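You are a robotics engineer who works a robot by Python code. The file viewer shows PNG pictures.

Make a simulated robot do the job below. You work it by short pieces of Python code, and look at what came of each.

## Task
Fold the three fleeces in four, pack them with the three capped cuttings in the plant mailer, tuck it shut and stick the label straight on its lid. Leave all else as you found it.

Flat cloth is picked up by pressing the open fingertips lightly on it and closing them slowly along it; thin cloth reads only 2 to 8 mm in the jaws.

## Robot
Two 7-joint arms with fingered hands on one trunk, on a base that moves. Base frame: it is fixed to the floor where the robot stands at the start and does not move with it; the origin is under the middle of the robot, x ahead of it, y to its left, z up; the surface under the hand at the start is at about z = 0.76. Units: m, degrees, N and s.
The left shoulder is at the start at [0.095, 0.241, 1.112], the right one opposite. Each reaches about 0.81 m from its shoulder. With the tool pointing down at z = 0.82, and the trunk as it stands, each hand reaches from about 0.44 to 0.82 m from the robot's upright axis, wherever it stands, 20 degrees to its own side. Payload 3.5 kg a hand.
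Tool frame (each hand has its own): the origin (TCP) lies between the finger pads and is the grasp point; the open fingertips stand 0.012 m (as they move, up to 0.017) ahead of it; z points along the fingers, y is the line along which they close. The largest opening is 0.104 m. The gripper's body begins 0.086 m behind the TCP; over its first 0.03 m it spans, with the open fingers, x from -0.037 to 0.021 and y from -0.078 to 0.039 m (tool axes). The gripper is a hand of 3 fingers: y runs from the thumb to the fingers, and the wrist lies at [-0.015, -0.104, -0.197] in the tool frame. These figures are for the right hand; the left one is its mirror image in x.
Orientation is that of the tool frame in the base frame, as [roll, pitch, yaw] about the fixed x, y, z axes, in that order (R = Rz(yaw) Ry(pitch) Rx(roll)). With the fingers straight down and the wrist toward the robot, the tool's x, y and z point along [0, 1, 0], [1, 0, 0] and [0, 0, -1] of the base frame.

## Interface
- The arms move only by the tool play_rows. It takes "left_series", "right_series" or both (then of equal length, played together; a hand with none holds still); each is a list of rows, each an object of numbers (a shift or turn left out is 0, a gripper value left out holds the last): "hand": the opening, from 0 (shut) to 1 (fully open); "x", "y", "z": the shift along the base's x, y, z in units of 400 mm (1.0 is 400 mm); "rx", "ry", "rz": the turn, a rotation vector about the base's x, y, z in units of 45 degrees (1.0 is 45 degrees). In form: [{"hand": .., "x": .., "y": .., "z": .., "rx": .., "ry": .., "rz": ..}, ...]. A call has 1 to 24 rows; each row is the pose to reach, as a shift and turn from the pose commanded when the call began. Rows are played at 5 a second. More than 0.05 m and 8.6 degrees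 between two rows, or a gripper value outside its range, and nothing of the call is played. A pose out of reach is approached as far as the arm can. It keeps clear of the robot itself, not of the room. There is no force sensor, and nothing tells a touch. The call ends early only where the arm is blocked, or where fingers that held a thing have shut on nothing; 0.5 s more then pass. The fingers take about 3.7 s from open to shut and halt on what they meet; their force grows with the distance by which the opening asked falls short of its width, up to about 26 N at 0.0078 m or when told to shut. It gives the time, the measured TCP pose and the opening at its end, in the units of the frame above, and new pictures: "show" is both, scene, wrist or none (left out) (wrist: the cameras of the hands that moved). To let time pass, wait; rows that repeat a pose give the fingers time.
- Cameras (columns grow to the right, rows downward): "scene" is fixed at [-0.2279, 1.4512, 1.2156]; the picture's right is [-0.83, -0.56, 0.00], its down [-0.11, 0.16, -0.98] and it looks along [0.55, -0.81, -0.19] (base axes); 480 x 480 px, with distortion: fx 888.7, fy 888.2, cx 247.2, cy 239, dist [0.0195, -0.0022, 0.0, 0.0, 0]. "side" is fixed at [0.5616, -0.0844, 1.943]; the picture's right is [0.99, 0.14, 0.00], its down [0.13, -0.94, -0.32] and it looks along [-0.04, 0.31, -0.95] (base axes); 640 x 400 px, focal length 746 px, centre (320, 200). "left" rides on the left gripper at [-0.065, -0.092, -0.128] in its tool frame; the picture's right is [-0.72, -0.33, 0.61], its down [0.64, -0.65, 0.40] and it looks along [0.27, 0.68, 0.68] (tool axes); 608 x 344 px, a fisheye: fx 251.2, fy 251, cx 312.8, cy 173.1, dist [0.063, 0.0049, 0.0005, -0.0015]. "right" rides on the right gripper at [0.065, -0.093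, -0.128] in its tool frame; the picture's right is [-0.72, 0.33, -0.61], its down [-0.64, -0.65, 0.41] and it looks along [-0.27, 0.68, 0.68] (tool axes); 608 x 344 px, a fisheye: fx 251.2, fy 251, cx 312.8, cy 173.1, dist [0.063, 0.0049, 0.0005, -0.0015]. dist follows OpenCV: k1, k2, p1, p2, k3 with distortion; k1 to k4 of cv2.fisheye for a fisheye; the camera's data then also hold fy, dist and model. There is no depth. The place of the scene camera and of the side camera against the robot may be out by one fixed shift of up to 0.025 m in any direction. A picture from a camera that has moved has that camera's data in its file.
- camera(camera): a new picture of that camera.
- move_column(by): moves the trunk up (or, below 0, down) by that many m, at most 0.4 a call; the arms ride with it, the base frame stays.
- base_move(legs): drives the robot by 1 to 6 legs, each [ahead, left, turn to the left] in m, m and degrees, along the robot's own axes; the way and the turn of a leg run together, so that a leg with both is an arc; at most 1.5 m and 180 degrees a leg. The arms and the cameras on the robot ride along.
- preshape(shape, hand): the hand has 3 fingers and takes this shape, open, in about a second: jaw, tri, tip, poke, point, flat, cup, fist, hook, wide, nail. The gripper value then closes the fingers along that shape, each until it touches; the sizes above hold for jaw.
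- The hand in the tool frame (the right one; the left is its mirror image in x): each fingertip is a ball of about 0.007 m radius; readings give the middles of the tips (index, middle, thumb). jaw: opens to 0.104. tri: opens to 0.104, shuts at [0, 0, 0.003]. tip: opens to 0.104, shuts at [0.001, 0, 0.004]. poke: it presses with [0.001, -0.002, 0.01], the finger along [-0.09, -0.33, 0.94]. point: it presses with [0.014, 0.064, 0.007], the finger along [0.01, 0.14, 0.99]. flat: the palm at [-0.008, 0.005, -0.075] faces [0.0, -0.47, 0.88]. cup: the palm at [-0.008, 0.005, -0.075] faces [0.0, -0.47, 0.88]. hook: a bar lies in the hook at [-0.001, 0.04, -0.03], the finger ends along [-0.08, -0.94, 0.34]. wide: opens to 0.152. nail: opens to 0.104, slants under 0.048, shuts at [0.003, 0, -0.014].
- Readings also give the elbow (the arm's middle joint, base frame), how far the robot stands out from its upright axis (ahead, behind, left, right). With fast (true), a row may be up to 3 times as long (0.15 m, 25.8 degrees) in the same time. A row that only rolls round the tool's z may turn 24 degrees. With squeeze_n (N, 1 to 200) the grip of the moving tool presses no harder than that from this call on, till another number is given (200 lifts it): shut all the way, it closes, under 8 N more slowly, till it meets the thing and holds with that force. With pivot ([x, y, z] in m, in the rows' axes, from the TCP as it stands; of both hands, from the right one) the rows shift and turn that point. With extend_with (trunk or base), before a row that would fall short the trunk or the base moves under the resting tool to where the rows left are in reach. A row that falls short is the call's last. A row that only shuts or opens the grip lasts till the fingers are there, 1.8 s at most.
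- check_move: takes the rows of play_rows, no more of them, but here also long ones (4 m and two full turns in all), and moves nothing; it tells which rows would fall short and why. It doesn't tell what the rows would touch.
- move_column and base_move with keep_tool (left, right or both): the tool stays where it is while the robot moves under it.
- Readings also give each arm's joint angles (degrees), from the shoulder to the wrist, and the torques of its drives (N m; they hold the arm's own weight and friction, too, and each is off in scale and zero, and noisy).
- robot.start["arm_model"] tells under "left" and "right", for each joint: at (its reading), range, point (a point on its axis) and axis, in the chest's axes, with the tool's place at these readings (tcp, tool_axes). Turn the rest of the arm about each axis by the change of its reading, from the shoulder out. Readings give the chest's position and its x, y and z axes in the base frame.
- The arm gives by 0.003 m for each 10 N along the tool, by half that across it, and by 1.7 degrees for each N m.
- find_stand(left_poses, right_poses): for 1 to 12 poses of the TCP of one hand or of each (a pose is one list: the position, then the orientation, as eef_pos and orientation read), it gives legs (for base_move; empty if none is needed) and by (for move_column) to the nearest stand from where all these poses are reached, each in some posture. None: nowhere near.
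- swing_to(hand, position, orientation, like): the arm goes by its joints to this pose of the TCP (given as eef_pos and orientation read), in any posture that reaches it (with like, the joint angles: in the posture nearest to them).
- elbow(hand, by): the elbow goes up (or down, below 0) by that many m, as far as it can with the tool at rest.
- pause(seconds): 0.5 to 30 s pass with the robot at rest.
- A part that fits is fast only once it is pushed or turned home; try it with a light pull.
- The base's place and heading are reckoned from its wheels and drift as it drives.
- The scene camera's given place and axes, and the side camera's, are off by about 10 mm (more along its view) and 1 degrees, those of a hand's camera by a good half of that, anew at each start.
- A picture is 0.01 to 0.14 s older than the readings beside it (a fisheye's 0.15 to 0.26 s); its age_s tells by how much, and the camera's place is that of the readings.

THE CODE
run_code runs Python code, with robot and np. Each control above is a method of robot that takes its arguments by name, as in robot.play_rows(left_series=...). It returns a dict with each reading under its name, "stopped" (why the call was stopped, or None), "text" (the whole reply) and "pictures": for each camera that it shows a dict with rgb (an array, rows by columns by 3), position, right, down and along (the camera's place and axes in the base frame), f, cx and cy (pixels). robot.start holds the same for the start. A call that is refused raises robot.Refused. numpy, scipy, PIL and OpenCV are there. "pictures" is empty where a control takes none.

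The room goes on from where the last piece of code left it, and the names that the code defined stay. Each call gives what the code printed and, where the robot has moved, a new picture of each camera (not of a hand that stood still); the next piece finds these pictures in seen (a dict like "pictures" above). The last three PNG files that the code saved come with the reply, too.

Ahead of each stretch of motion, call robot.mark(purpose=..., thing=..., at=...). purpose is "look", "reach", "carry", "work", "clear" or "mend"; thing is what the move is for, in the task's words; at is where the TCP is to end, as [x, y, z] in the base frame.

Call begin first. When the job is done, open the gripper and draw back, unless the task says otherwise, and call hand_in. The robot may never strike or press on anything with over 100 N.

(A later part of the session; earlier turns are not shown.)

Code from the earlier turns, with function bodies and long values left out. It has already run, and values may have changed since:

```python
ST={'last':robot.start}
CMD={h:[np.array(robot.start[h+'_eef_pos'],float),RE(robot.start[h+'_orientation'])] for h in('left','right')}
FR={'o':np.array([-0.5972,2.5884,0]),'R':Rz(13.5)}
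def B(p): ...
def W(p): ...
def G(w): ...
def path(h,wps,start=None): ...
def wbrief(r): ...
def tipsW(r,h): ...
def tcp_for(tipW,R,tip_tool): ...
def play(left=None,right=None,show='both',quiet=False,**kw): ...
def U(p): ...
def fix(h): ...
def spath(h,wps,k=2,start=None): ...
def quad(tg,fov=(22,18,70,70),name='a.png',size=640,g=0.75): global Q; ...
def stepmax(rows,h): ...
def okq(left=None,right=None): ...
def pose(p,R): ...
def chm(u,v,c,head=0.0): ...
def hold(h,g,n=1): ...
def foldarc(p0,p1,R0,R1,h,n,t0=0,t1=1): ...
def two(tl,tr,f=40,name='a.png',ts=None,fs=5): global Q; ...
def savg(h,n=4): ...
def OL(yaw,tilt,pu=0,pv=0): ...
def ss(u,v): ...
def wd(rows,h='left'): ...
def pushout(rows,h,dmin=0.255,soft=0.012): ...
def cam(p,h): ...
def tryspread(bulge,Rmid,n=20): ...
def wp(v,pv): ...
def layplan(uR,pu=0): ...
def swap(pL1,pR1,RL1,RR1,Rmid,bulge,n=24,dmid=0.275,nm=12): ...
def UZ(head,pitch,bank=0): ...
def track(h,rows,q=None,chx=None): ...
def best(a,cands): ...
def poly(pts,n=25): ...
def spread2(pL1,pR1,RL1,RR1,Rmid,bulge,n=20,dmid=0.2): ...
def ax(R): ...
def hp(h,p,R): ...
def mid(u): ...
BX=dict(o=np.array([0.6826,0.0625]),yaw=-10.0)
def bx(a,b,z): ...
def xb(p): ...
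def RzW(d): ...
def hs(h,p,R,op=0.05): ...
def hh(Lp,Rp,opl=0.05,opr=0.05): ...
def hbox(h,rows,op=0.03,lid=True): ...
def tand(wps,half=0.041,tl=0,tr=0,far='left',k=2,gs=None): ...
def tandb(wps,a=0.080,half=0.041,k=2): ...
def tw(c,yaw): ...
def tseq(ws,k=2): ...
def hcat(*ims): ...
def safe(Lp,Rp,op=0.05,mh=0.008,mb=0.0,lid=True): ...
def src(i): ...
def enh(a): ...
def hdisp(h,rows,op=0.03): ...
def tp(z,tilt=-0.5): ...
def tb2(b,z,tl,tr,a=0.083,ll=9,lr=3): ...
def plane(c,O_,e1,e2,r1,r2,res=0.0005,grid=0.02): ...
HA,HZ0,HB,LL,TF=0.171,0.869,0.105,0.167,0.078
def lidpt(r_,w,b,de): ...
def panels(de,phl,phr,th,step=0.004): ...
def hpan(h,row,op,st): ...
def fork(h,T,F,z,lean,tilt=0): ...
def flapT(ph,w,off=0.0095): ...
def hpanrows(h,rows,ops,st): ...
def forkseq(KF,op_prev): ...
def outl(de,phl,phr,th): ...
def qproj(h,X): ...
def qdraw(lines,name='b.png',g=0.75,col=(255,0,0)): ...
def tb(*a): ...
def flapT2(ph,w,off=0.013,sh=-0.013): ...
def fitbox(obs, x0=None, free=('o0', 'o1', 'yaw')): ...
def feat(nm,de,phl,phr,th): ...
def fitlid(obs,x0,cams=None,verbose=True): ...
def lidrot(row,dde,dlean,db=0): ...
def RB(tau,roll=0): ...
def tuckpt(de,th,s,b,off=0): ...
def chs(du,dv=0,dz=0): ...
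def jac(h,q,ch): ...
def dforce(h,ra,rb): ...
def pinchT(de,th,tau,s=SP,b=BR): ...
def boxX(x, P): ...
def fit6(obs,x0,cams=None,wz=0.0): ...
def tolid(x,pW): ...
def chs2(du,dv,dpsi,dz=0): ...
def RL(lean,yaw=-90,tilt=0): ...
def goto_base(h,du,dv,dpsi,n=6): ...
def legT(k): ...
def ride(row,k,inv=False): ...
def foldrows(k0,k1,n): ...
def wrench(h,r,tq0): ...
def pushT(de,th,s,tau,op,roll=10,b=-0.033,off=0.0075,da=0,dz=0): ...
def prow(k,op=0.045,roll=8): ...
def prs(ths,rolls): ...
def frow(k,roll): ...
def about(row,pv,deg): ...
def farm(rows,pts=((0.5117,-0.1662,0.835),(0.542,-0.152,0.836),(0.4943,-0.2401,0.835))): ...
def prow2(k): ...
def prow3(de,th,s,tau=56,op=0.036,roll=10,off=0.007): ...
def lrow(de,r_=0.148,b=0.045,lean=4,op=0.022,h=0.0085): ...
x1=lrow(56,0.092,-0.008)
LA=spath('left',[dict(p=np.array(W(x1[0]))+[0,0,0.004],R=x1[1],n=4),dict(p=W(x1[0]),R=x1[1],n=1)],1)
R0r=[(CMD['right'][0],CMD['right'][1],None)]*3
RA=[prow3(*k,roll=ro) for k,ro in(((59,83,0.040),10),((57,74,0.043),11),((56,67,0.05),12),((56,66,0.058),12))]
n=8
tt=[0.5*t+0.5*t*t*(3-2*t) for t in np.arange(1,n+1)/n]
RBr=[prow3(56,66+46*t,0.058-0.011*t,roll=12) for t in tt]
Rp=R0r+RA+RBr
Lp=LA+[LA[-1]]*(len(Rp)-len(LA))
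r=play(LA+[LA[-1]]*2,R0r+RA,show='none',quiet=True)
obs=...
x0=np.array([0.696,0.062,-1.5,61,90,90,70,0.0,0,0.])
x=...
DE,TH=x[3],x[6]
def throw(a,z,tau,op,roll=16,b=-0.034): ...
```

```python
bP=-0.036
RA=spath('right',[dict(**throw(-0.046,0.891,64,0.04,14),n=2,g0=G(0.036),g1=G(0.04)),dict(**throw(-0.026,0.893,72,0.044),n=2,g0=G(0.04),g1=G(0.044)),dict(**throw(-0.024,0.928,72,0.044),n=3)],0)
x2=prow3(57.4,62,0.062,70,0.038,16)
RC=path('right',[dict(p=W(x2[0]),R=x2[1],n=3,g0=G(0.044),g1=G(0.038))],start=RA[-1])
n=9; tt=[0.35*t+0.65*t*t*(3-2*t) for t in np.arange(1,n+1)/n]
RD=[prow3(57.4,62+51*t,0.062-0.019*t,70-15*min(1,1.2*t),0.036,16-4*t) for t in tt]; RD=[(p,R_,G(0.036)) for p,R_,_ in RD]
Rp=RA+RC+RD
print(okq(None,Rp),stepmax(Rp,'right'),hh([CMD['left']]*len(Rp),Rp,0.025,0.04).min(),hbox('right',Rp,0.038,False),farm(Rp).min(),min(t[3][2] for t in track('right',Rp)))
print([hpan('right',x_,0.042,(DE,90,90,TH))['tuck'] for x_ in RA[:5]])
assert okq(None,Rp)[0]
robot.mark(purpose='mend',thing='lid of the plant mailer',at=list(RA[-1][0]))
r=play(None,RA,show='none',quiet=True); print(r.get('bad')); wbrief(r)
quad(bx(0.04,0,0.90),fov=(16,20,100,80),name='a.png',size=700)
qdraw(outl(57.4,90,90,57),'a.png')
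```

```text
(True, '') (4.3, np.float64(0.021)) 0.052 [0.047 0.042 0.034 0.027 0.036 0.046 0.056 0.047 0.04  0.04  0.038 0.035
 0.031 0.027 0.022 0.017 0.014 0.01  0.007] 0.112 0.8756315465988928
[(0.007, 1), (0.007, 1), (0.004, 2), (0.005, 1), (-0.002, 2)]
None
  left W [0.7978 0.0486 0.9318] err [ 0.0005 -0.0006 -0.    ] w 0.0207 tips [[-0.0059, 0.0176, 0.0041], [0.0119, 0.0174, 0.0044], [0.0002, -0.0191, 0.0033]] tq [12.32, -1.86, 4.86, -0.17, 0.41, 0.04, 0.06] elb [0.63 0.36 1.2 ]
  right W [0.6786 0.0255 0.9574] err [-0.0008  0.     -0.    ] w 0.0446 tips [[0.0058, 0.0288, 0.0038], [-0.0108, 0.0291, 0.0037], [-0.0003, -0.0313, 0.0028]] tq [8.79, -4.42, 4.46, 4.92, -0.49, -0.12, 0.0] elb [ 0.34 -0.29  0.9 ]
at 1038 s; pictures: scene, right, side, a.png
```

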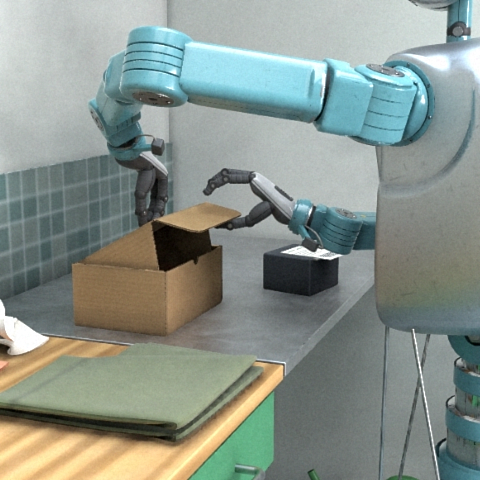

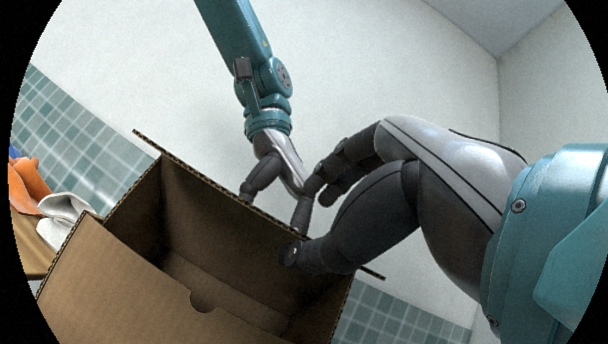

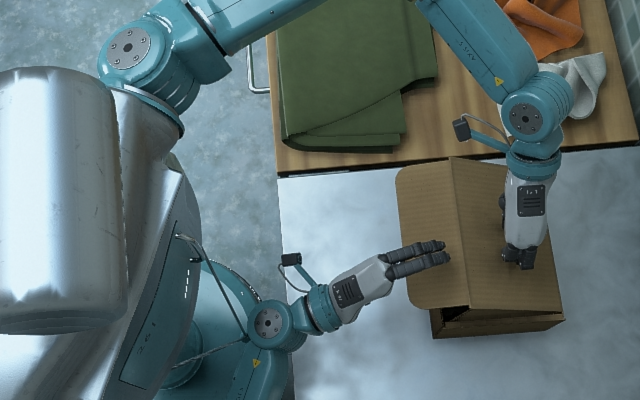

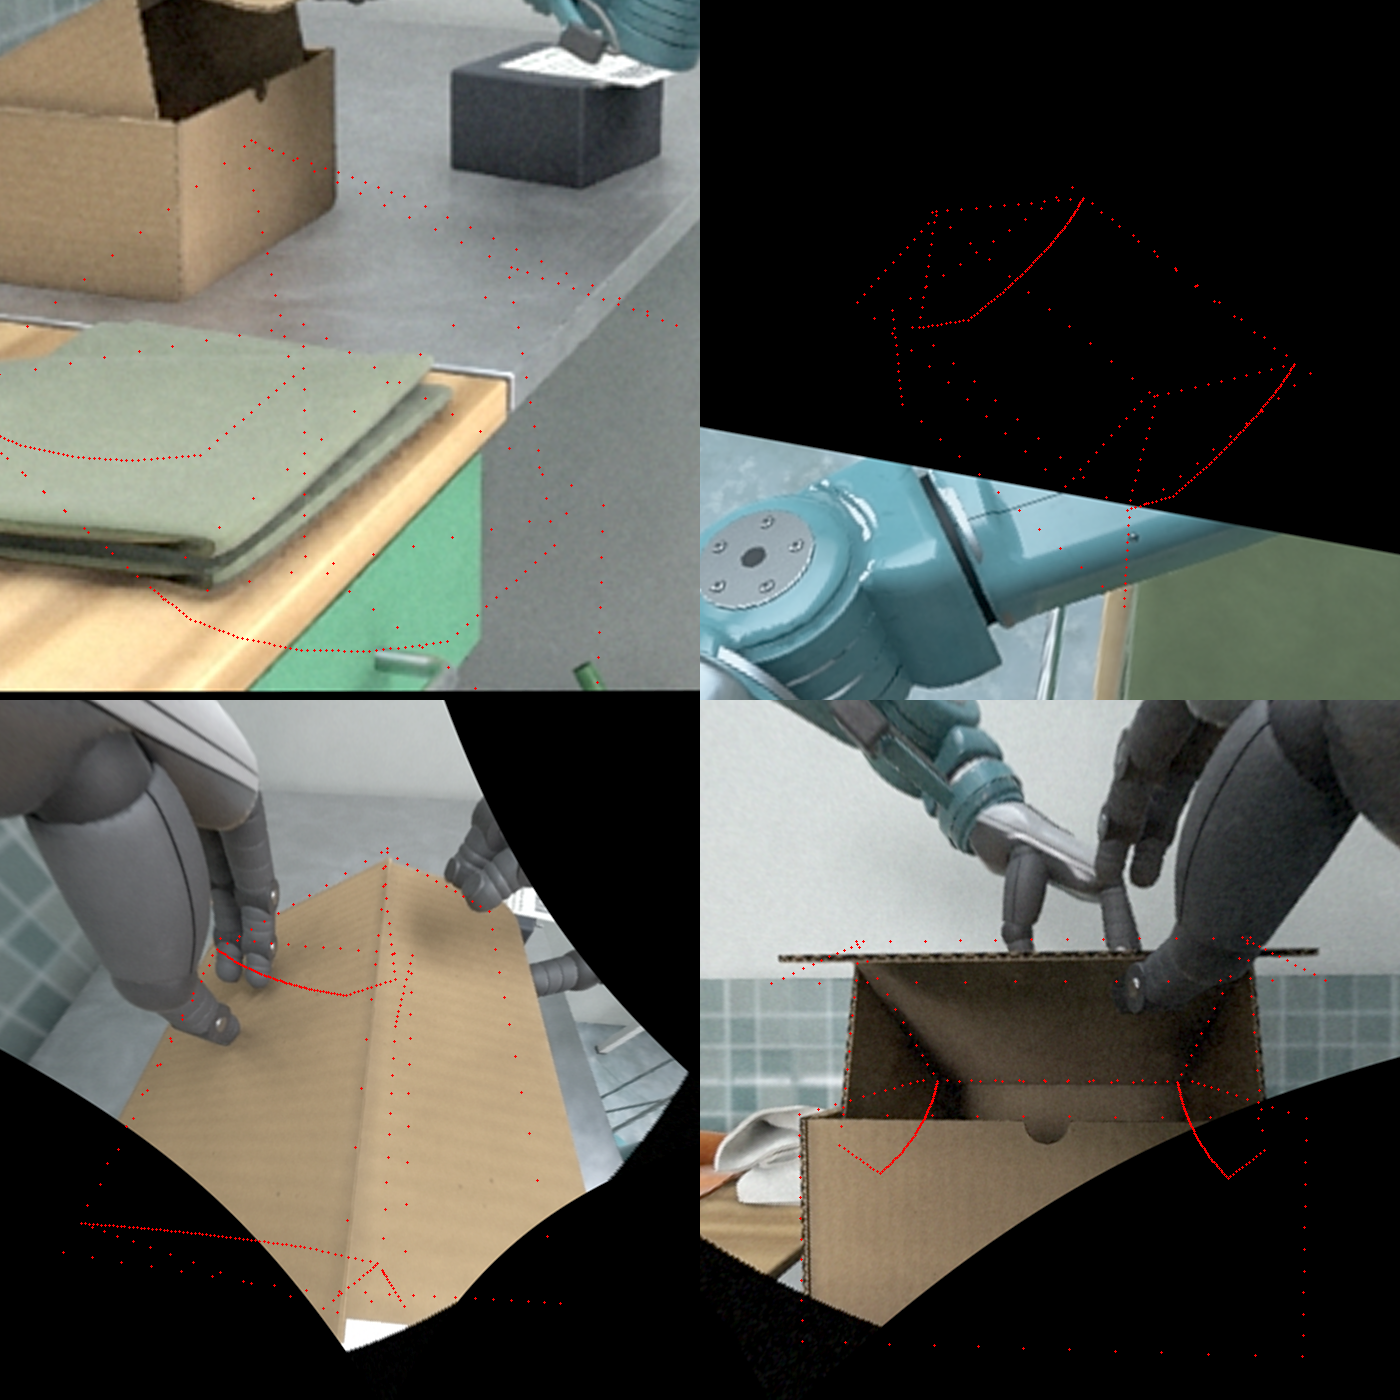

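```python
import inspect, dis
print('FR',FR)
print('TH',type(TH),TH if np.isscalar(TH) else np.shape(TH))
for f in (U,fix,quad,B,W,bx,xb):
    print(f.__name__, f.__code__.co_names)
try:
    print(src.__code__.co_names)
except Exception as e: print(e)
```

```text
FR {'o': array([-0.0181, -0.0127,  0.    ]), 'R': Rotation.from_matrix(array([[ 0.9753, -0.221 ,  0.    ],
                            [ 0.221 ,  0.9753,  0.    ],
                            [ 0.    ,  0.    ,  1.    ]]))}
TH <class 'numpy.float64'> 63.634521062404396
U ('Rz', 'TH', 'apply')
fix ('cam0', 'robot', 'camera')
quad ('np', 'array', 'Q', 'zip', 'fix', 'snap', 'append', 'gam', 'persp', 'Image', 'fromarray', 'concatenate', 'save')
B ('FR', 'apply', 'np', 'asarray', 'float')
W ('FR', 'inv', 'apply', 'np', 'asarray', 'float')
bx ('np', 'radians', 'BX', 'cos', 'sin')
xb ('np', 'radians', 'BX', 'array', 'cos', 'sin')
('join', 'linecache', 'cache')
at 1038 s; pictures: none, as the robot has not moved
```

```python
import linecache
TH=13.2
quad(bx(0.03,0,0.93),fov=(11,24,80,80),name='a.png') if False else None
import inspect
def fsrc(name):
    for k in reversed([k for k in linecache.cache.keys() if k.startswith('code')]):
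        lines=linecache.cache[k][2]
        for i,l in enumerate(lines):
            if l.startswith('def '+name+'('):
                out=[l]
                for m in lines[i+1:]:
                    if m.startswith(' ') or m.strip()=='' : out.append(m)
                    else: break
                return k+': '+''.join(out)
for n in ('quad','qdraw','outl','fit6','lidpt','tuckpt','prow3','throw','lrow','RB','RL','pinchT','hpan','hpanrows','play','wrench','tolid'):
    print(fsrc(n))
```

```text
code70: def quad(tg,fov=(22,18,70,70),name='a.png',size=640,g=0.75):
    global Q
    Q={'tg':np.array(tg),'size':size}
    ims=[]
    for h,f in zip(('scene','side','left','right'),fov):
        c=fix(h) if h in('scene','side') else snap(h); Q[h]=(c,f)
        ims.append(gam(persp(c,tg,f,size),g))
    Image.fromarray(np.concatenate([np.concatenate(ims[:2],1),np.concatenate(ims[2:],1)],0)).save(name)

code411: def qdraw(lines,name='b.png',g=0.75,col=(255,0,0)):
    ims=[]
    for h in('scene','side','left','right'):
        c,f=Q[h]; im=np.ascontiguousarray(gam(persp(c,Q['tg'],f,Q['size']),g))
        for l in lines:
            P=np.array(poly([bx(*p) for p in l],12)); uv,z=qproj(h,P)
            for (x,y),zz in zip(uv,z):
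                if zz>0.02 and abs(x)<3000 and abs(y)<3000: cv2.circle(im,(int(round(x)),int(round(y))),1,col,-1)
        ims.append(im)
    Image.fromarray(np.concatenate([np.concatenate(ims[:2],1),np.concatenate(ims[2:],1)],0)).save(name)

code411: def outl(de,phl,phr,th):
    L=[]
    L.append([lidpt(0,0,-HB,de),lidpt(LL,0,-HB,de),lidpt(LL,0,HB,de),lidpt(0,0,HB,de),lidpt(0,0,-HB,de)])
    t=np.radians(th); L.append([lidpt(LL+s*np.cos(t),s*np.sin(t),b,de) for s,b in((0,-0.101),(TF,-0.101),(TF,0.101),(0,0.101))])
    for s,ph in((1,phl),(-1,phr)):
        t=np.radians(ph); L.append([lidpt(r_,w*np.sin(t),s*(HB+w*np.cos(t)),de) for w,r_ in((0,0),(.02,.004),(.04,.014),(.06,.028),(.08,.047),(.1,.072),(.1,.125),(0,.163))])
    L.append([np.array(x) for x in((0,-0.118,0.87),(0,0.118,0.87),(0.172,0.118,0.87),(0.172,-0.118,0.87),(0,-0.118,0.87),(0,-0.118,0.76),(0,0.118,0.76),(0,0.118,0.87))])
    return L

code431: def fit6(obs,x0,cams=None,wz=0.0):
    n=Q['size']
    def res(x):
        out=[]
        for nm,px in obs:
            h=[['scene','side'],['left','right']][int(px[1]//n)][int(px[0]//n)]
            if cams and h not in cams: continue
            if nm[0]=='E':
                t=np.radians(x[6]); P=[boxX(x,lidpt(LL+TF*np.cos(t),TF*np.sin(t),b,x[3])) for b in(-0.08,0.08)]
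                uv,zz=qproj(h,np.array(P)); d=uv[1]-uv[0]; d/=np.linalg.norm(d); e=np.array(px)%n-uv[0]; k=np.tan(np.radians(Q[h][1]/2))*2/n*zz.mean()
                out.append((d[0]*e[1]-d[1]*e[0])*k*1000); continue
            uv,zz=qproj(h,boxX(x,feat(nm,*x[3:7]))); k=np.tan(np.radians(Q[h][1]/2))*2/n*zz[0]
            out+=list((uv[0]-np.array(px)%n)*k*1000)
        return np.array(out+list((np.array(x[3:7])-x0[3:7])*np.array([0.01,0.3,0.3,0.01]))+[x[7]*1000*wz,x[8]*wz*3,x[9]*wz*3])
    s=least_squares(res,x0,loss='soft_l1',f_scale=2); x=s.x
    print(cams,'o',x[:2].round(4),'yaw %.1f de %.1f ph %.0f %.0f th %.1f z %.4f roll %.1f pitch %.1f'%tuple(x[2:]),'rms',np.sqrt(np.mean(s.fun**2)).round(2),'corner z',[round(boxX(x,[a,b,0.76])[2]-0.76,3) for a,b in((0,.118),(0,-.118),(.172,.118),(.172,-.118))])
    return x

code404: def lidpt(r_,w,b,de):
    t=np.radians(de); return np.array([HA-r_*np.sin(t)-w*np.cos(t),b,HZ0+r_*np.cos(t)-w*np.sin(t)])

code422: def tuckpt(de,th,s,b,off=0):
    t=np.radians(th); return lidpt(LL+s*np.cos(t)+off*np.sin(t),s*np.sin(t)-off*np.cos(t),b,de)

code458: def prow3(de,th,s,tau=56,op=0.036,roll=10,off=0.007):
    R_=RB(tau,roll); p=tuckpt(de,th,s,bP,off); return (B(tcp_for(bx(*p),R_,np.array([-0.0025,0.0075+op/2+0.001,0.004]))),R_,None)

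code464: def throw(a,z,tau,op,roll=16,b=-0.034):
    R_=RB(tau,roll); return dict(p=tcp_for(bx(a,b,z),R_,np.array([0,-0.008-op/2,0.003])),R=R_)

code459: def lrow(de,r_=0.148,b=0.045,lean=4,op=0.022,h=0.0085):
    R_=RL(lean); p=lidpt(r_,-h,b,de); return (B(tcp_for(bx(*p),R_,np.array([-0.005,0,0.004]))),R_,None)

code422: def RB(tau,roll=0): return RzW(BX['yaw'])*O(0,tau,roll)

code432: def RL(lean,yaw=-90,tilt=0): return RzW(BX['yaw'])*OL(yaw,tilt,lean,0)

code427: def pinchT(de,th,tau,s=SP,b=BR):
    R_=RB(tau,ROLL); return dict(p=tcp_for(bx(*tuckpt(de,th,s,b)),R_,np.array([0,0,0.003])),R=R_)

code404: def hpan(h,row,op,st):
    P,rad=hs(h,W(row[0]),row[1],op); Pb=np.array([xb(q) for q in P]); o={}
    for k,X in panels(*st).items():
        d=cKDTree(X).query(Pb)[0]-rad-0.0015; o[k]=(round(float(d.min()),3),int(d.argmin()))
    return o

code406: def hpanrows(h,rows,ops,st):
    ops=np.broadcast_to(ops,len(rows)); return np.array([min(v[0] for v in hpan(h,x,o,st).values()) for x,o in zip(rows,ops)])

code48: def play(left=None,right=None,show='both',quiet=False,**kw):
    ser={h:list(x) for h,x in(('left',left),('right',right)) if x}
    n=max(len(x) for x in ser.values())
    for h in ser: ser[h]+= [ser[h][-1]]*(n-len(ser[h]))
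    nch=int(np.ceil(n/24)); L=int(np.ceil(n/nch))
    for i in range(0,n,L):
        a={h+'_series':[mkrow(h,*q) for q in x[i:i+L]] for h,x in ser.items()}
        r=robot.play_rows(show=show if i+L>=n else 'none',**a,**kw)
        ST['last']=r
        extra=[t for t in r['text'].split('chest axes')[1].split('\n')[1:] if t.strip()]
        if r['stopped'] or any('short' in t for t in extra):
            print('STOPPED',r['stopped'],extra); sync(r,ser.keys()); r['bad']=True; break
        if extra: print('note',extra)
        for h,x in ser.items():
            q=x[min(i+L,n)-1]; CMD[h]=[np.array(q[0],float),q[1]]
    if not quiet: brief(r)
    return r

code440: def wrench(h,r,tq0):
    ra=dict(r); ra[h+'_joint torques']=tq0; return dforce(h,ra,r)

code431: def tolid(x,pW):
    R_=Rot.from_euler('xyz',[x[8],x[9],x[2]],degrees=True); p=R_.inv().apply(np.array(pW)-[x[0],x[1],0.76+x[7]])+[0,0,0.76]
    da,dz=p[0]-HA,p[2]-HZ0; t=np.radians(x[3]); r_=-da*np.sin(t)+dz*np.cos(t); w_=-da*np.cos(t)-dz*np.sin(t); t=np.radians(x[6])
    return dict(box=p.round(4),r=round(r_,4),w=round(w_,4),s=round((r_-LL)*np.cos(t)+w_*np.sin(t),4),off=round((r_-LL)*np.sin(t)-w_*np.cos(t),4))
at 1038 s; pictures: none, as the robot has not moved
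```

```python
quad(bx(0.04,0,0.90),fov=(16,22,100,90),name='a.png',size=800)
qdraw(outl(60,90,90,45),'b.png')
print(BX); wbrief(ST['last'])
```

```text
{'o': array([0.6975, 0.0597]), 'yaw': np.float64(-1.1109045634470316)}
  left W [0.7978 0.0486 0.9318] err [ 0.0005 -0.0006 -0.    ] w 0.0207 tips [[-0.0059, 0.0176, 0.0041], [0.0119, 0.0174, 0.0044], [0.0002, -0.0191, 0.0033]] tq [12.32, -1.86, 4.86, -0.17, 0.41, 0.04, 0.06] elb [0.63 0.36 1.2 ]
  right W [0.6786 0.0255 0.9574] err [-0.0008  0.     -0.    ] w 0.0446 tips [[0.0058, 0.0288, 0.0038], [-0.0108, 0.0291, 0.0037], [-0.0003, -0.0313, 0.0028]] tq [8.79, -4.42, 4.46, 4.92, -0.49, -0.12, 0.0] elb [ 0.34 -0.29  0.9 ]
at 1038 s; pictures: a.png, b.png
```

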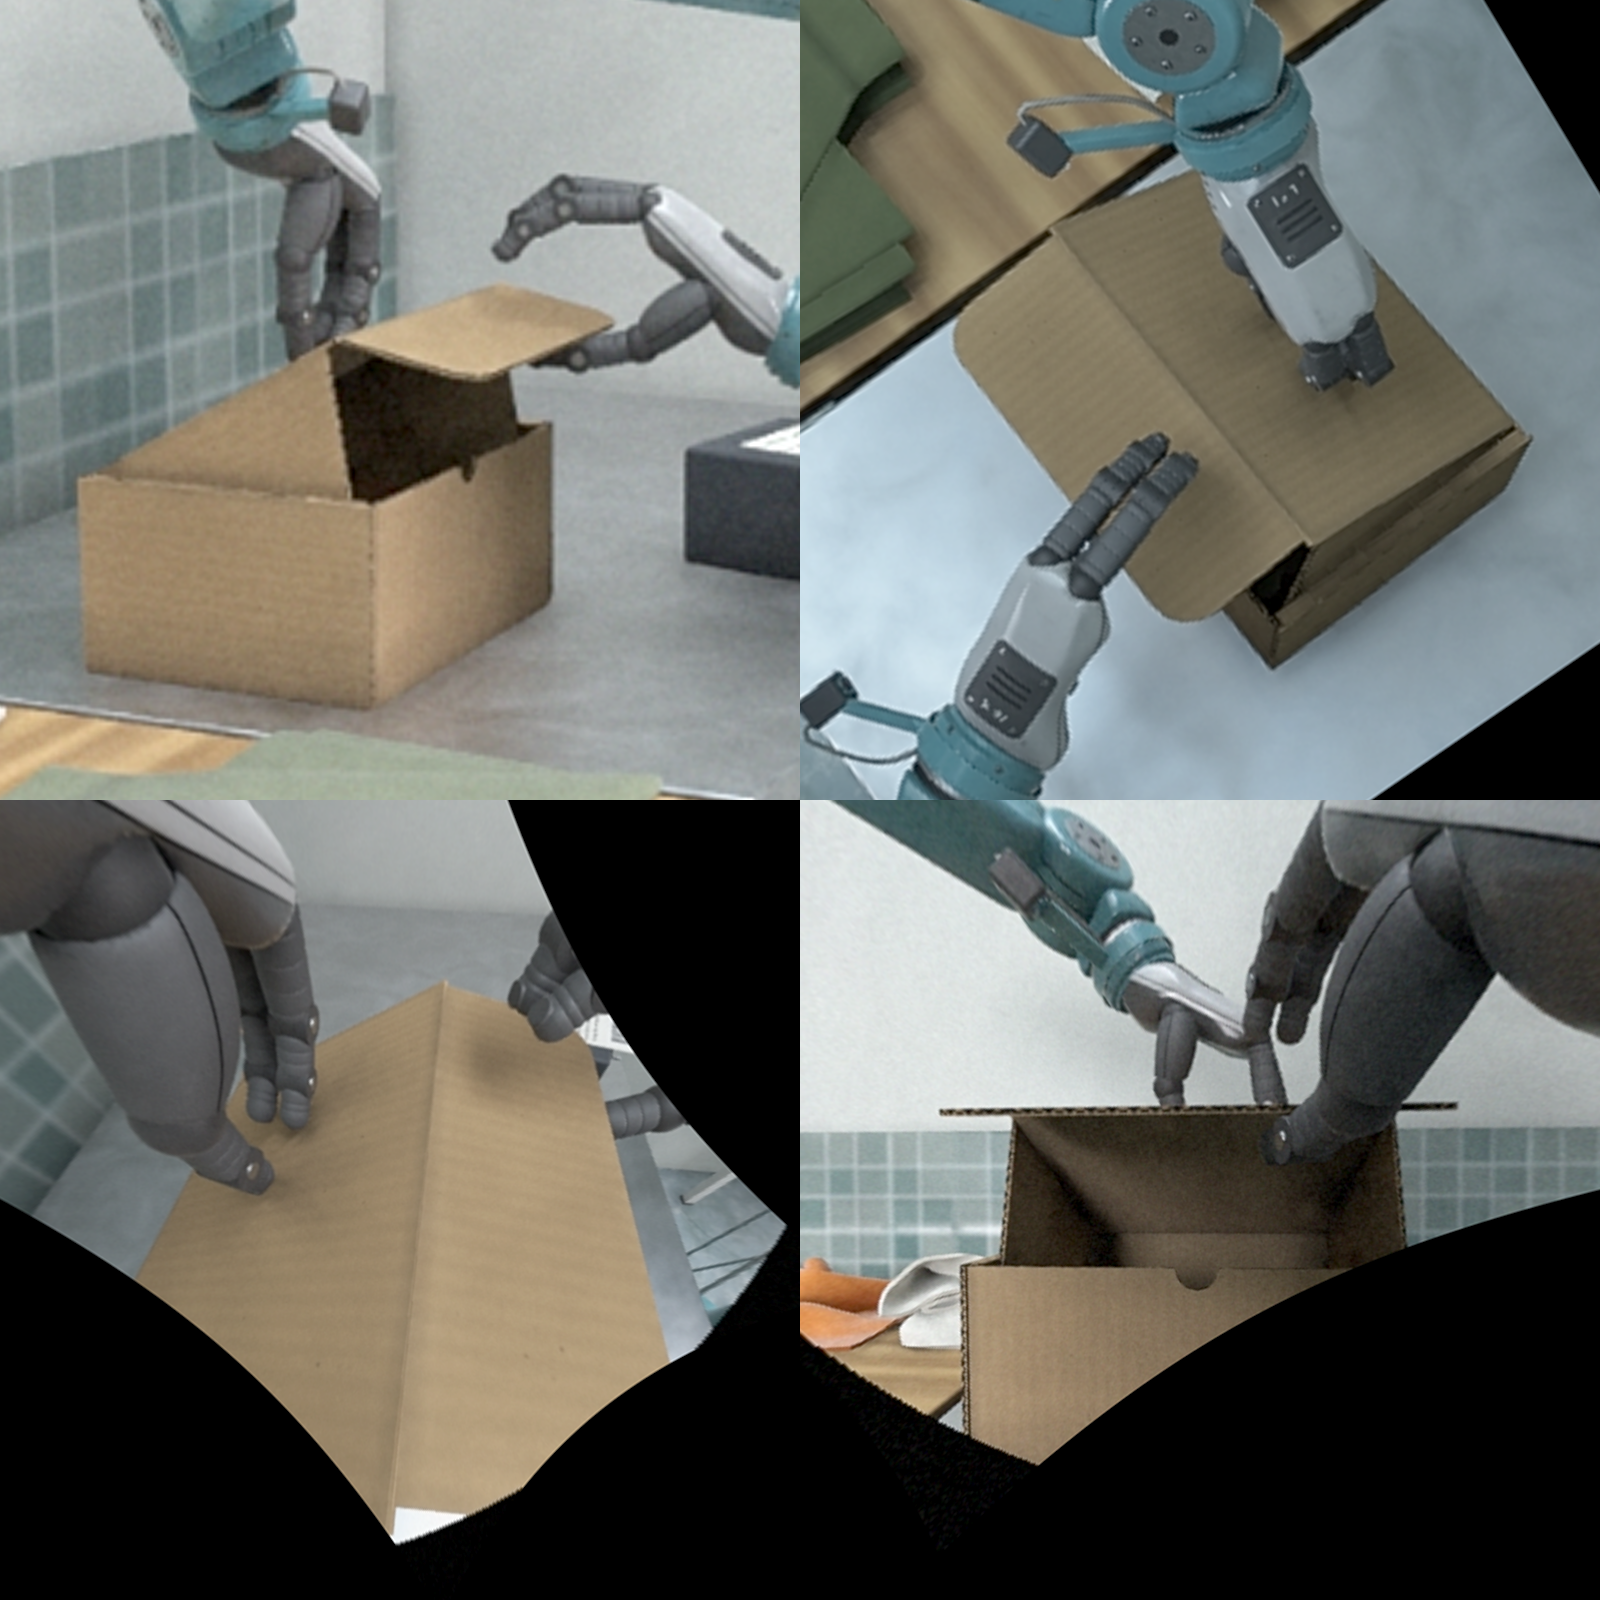

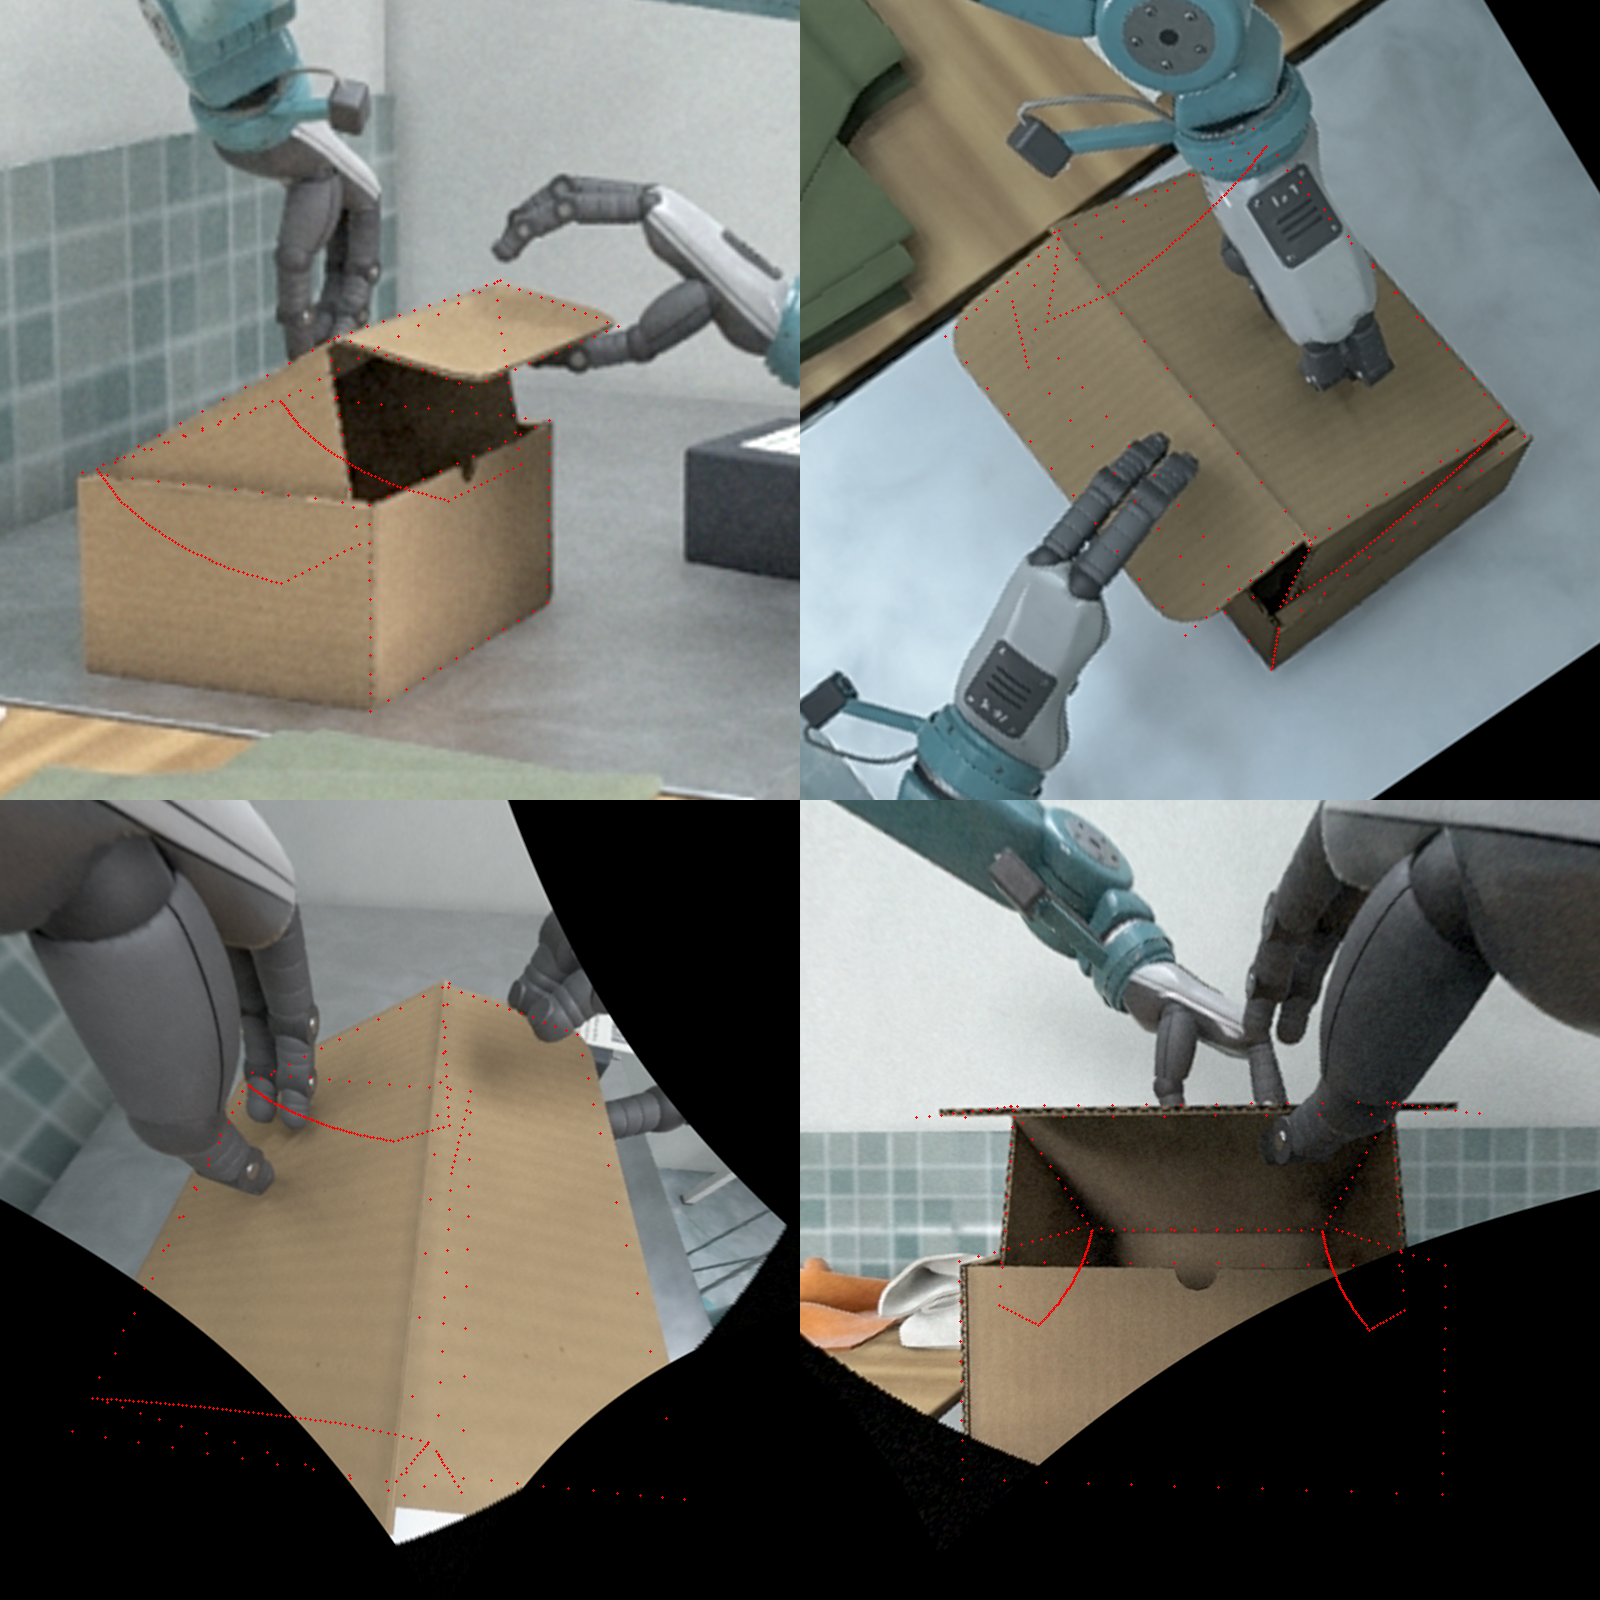

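```python
obs=[('FLt',(372,504)),('FLb',(370,707)),('FRt',(551,424)),('FRb',(551,598)),('BLt',(79,477)),('BLb',(86,670)),('CL',(331,341)),('CR',(501,284)),('E',(520,371)),('E',(585,341)),
('FRb',(1274,668)),('BRt',(1531,440)),('CL',(1053,229)),('CR',(1310,542)),('E',(990,410)),('E',(1040,475)),('E',(1120,575)),
('CR',(445,981)),('CL',(393,1540)),('E',(610,1120)),('E',(650,1280)),
('FLt',(962,1267)),('CL',(1013,1114)),('E',(1050,1110)),('E',(1240,1108))]
x0=np.array([0.697,0.06,-1.1,60,90,90,45,0.0,0,0.])
for cs in(('scene','side'),('left','right'),None): xf=fit6(obs,x0,cs,wz=1)
for h in('right','left'):
    for t_ in tipsW(ST['last'],h): print(h,tolid(xf,t_))
```

```text
('scene', 'side') o [0.6974 0.0589] yaw -1.3 de 61.1 ph 90 90 th 42.3 z 0.0003 roll -0.2 pitch 0.1 rms 1.93 corner z [np.float64(-0.0), np.float64(0.001), np.float64(-0.0), np.float64(0.0)]
('left', 'right') o [0.6991 0.0585] yaw -1.3 de 60.2 ph 90 90 th 40.4 z -0.0005 roll -1.0 pitch -0.1 rms 2.55 corner z [np.float64(-0.002), np.float64(0.001), np.float64(-0.002), np.float64(0.002)]
None o [0.6976 0.0585] yaw -1.4 de 60.9 ph 90 90 th 40.6 z -0.0000 roll -0.5 pitch -0.0 rms 2.56 corner z [np.float64(-0.001), np.float64(0.001), np.float64(-0.001), np.float64(0.001)]
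right {'box': array([-0.0073, -0.0284,  0.9839]), 'r': np.float64(0.2117), 'w': np.float64(-0.0137), 's': np.float64(0.0251), 'off': np.float64(0.0395)}
right {'box': array([-0.0028, -0.0443,  0.9828]), 'r': np.float64(0.2072), 'w': np.float64(-0.0149), 's': np.float64(0.0209), 'off': np.float64(0.0375)}
right {'box': array([-0.0253, -0.0345,  0.9266]), 'r': np.float64(0.1996), 'w': np.float64(0.0452), 's': np.float64(0.0541), 'off': np.float64(-0.0131)}
left {'box': array([ 0.0946, -0.0263,  0.9272]), 'r': np.float64(0.0951), 'w': np.float64(-0.0137), 's': np.float64(-0.0635), 'off': np.float64(-0.0364)}
left {'box': array([ 0.1123, -0.0264,  0.9281]), 'r': np.float64(0.08), 'w': np.float64(-0.0231), 's': np.float64(-0.0811), 'off': np.float64(-0.039)}
left {'box': array([0.1012, 0.0103, 0.9286]), 'r': np.float64(0.09), 'w': np.float64(-0.0181), 's': np.float64(-0.0703), 'off': np.float64(-0.0363)}
at 1038 s; pictures: none, as the robot has not moved
```

```python
BX['o']=np.array([0.6978,0.0587]); BX['yaw']=-1.35
D0=60.8
Lr=lrow(D0,0.073,-0.008,h=0.0118)
LC=path('left',[dict(p=W(Lr[0]),R=Lr[1],n=4)])
x2=prow3(D0,62,0.065,70,0.038,16)
RC=path('right',[dict(p=W(x2[0]),R=x2[1],n=4,g0=G(0.044),g1=G(0.037))])
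n=10; tt=[0.35*t+0.65*t*t*(3-2*t) for t in np.arange(1,n+1)/n]
RD=[prow3(D0,62+49*t,0.065-0.027*(1-(1-t)**1.3),70-15*min(1,1.2*t),0.037,16-4*t) for t in tt]; RD=[(p,R_,G(0.037)) for p,R_,_ in RD]
Rp=RC+RD; Lp=LC+[LC[-1]]*n
print(okq(Lp,Rp),stepmax(Rp,'right'),hh(Lp,Rp,0.025,0.04).min(),hbox('right',Rp,0.038,False),farm(Rp).min(),min(t[3][2] for t in track('right',Rp)))
print([hpan('right',x_,0.038,(D0,90,90,62+49*t))['tuck'] for x_,t in zip(RD,tt)])
print([hpan('right',x_,0.04,(D0,90,90,63))['tuck'] for x_ in RC])
print([hpan('left',x_,0.021,(D0,90,90,63)) for x_ in LC[-1:]])
print(tuckpt(D0,111,TF,0))
```

```text
(True, '') (2.4, np.float64(0.02)) 0.072 [0.048 0.04  0.04  0.044 0.042 0.039 0.035 0.03  0.026 0.022 0.018 0.015
 0.012 0.01 ] 0.123 0.8621478746780191
[(-0.005, 1), (-0.005, 1), (-0.005, 1), (-0.005, 1), (-0.004, 1), (-0.004, 1), (-0.004, 1), (-0.004, 1), (-0.004, 1), (-0.004, 1)]
[(-0.007, 2), (-0.002, 2), (0.004, 1), (-0.003, 1)]
[{'lid': (0.002, 0), 'tuck': (0.065, 5), 'dl': (0.073, 12), 'dr': (0.053, 5)}]
[0.0141 0.     0.8733]
at 1038 s; pictures: scene, side
```

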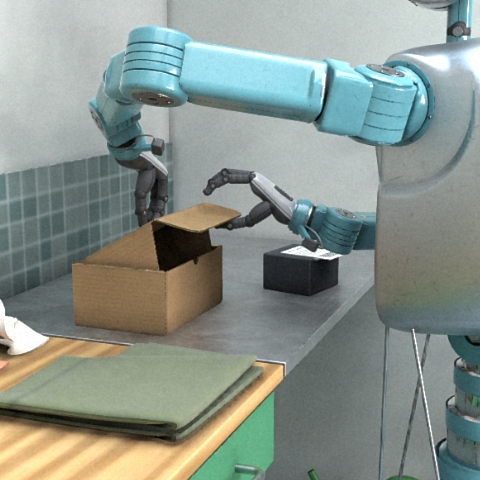

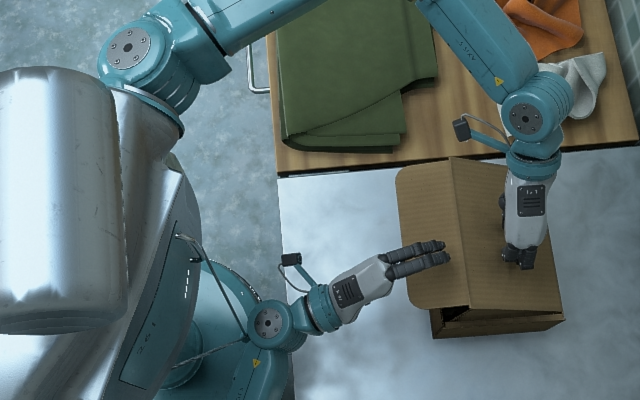

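```python
x2=prow3(D0,59,0.065,70,0.038,16)
RC=path('right',[dict(p=W(x2[0]),R=x2[1],n=4,g0=G(0.044),g1=G(0.037))])
RD=[prow3(D0,59+49*t,0.065-0.027*(1-(1-t)**1.3),70-15*min(1,1.2*t),0.037,16-4*t) for t in tt]; RD=[(p,R_,G(0.037)) for p,R_,_ in RD]
Rp=RC+RD; Lp=LC+[LC[-1]]*n
assert okq(Lp,Rp)[0]
tq0={h:np.array(ST['last'][h+'_joint torques']) for h in('left','right')}
robot.mark(purpose='work',thing='tuck flap of the plant mailer',at=list(Rp[-1][0]))
r=play(Lp,Rp,show='none',quiet=True); print(r.get('bad')); wbrief(r)
quad(bx(0.04,0,0.89),fov=(14,20,100,80),name='a.png',size=800)
qdraw(outl(D0,90,90,110),'b.png')
```

```text
None
  left W [0.8161 0.0477 0.9191] err [ 0.0008 -0.     -0.0002] w 0.0214 tips [[-0.0059, 0.0176, 0.0041], [0.0119, 0.0174, 0.0044], [0.0002, -0.0191, 0.0033]] tq [12.77, -1.82, 4.93, 0.12, 0.56, 0.21, 0.09] elb [0.63 0.35 1.19]
  right W [0.6877 0.0248 0.8954] err [-0.0012  0.0001  0.0004] w 0.0375 tips [[0.0067, 0.0258, 0.0039], [-0.0109, 0.026, 0.0039], [0.0008, -0.026, 0.003]] tq [8.78, -4.55, 4.9, 5.06, -0.59, 0.06, 0.09] elb [ 0.33 -0.27  0.9 ]
at 1041 s; pictures: scene, right, left, side, a.png, b.png
```

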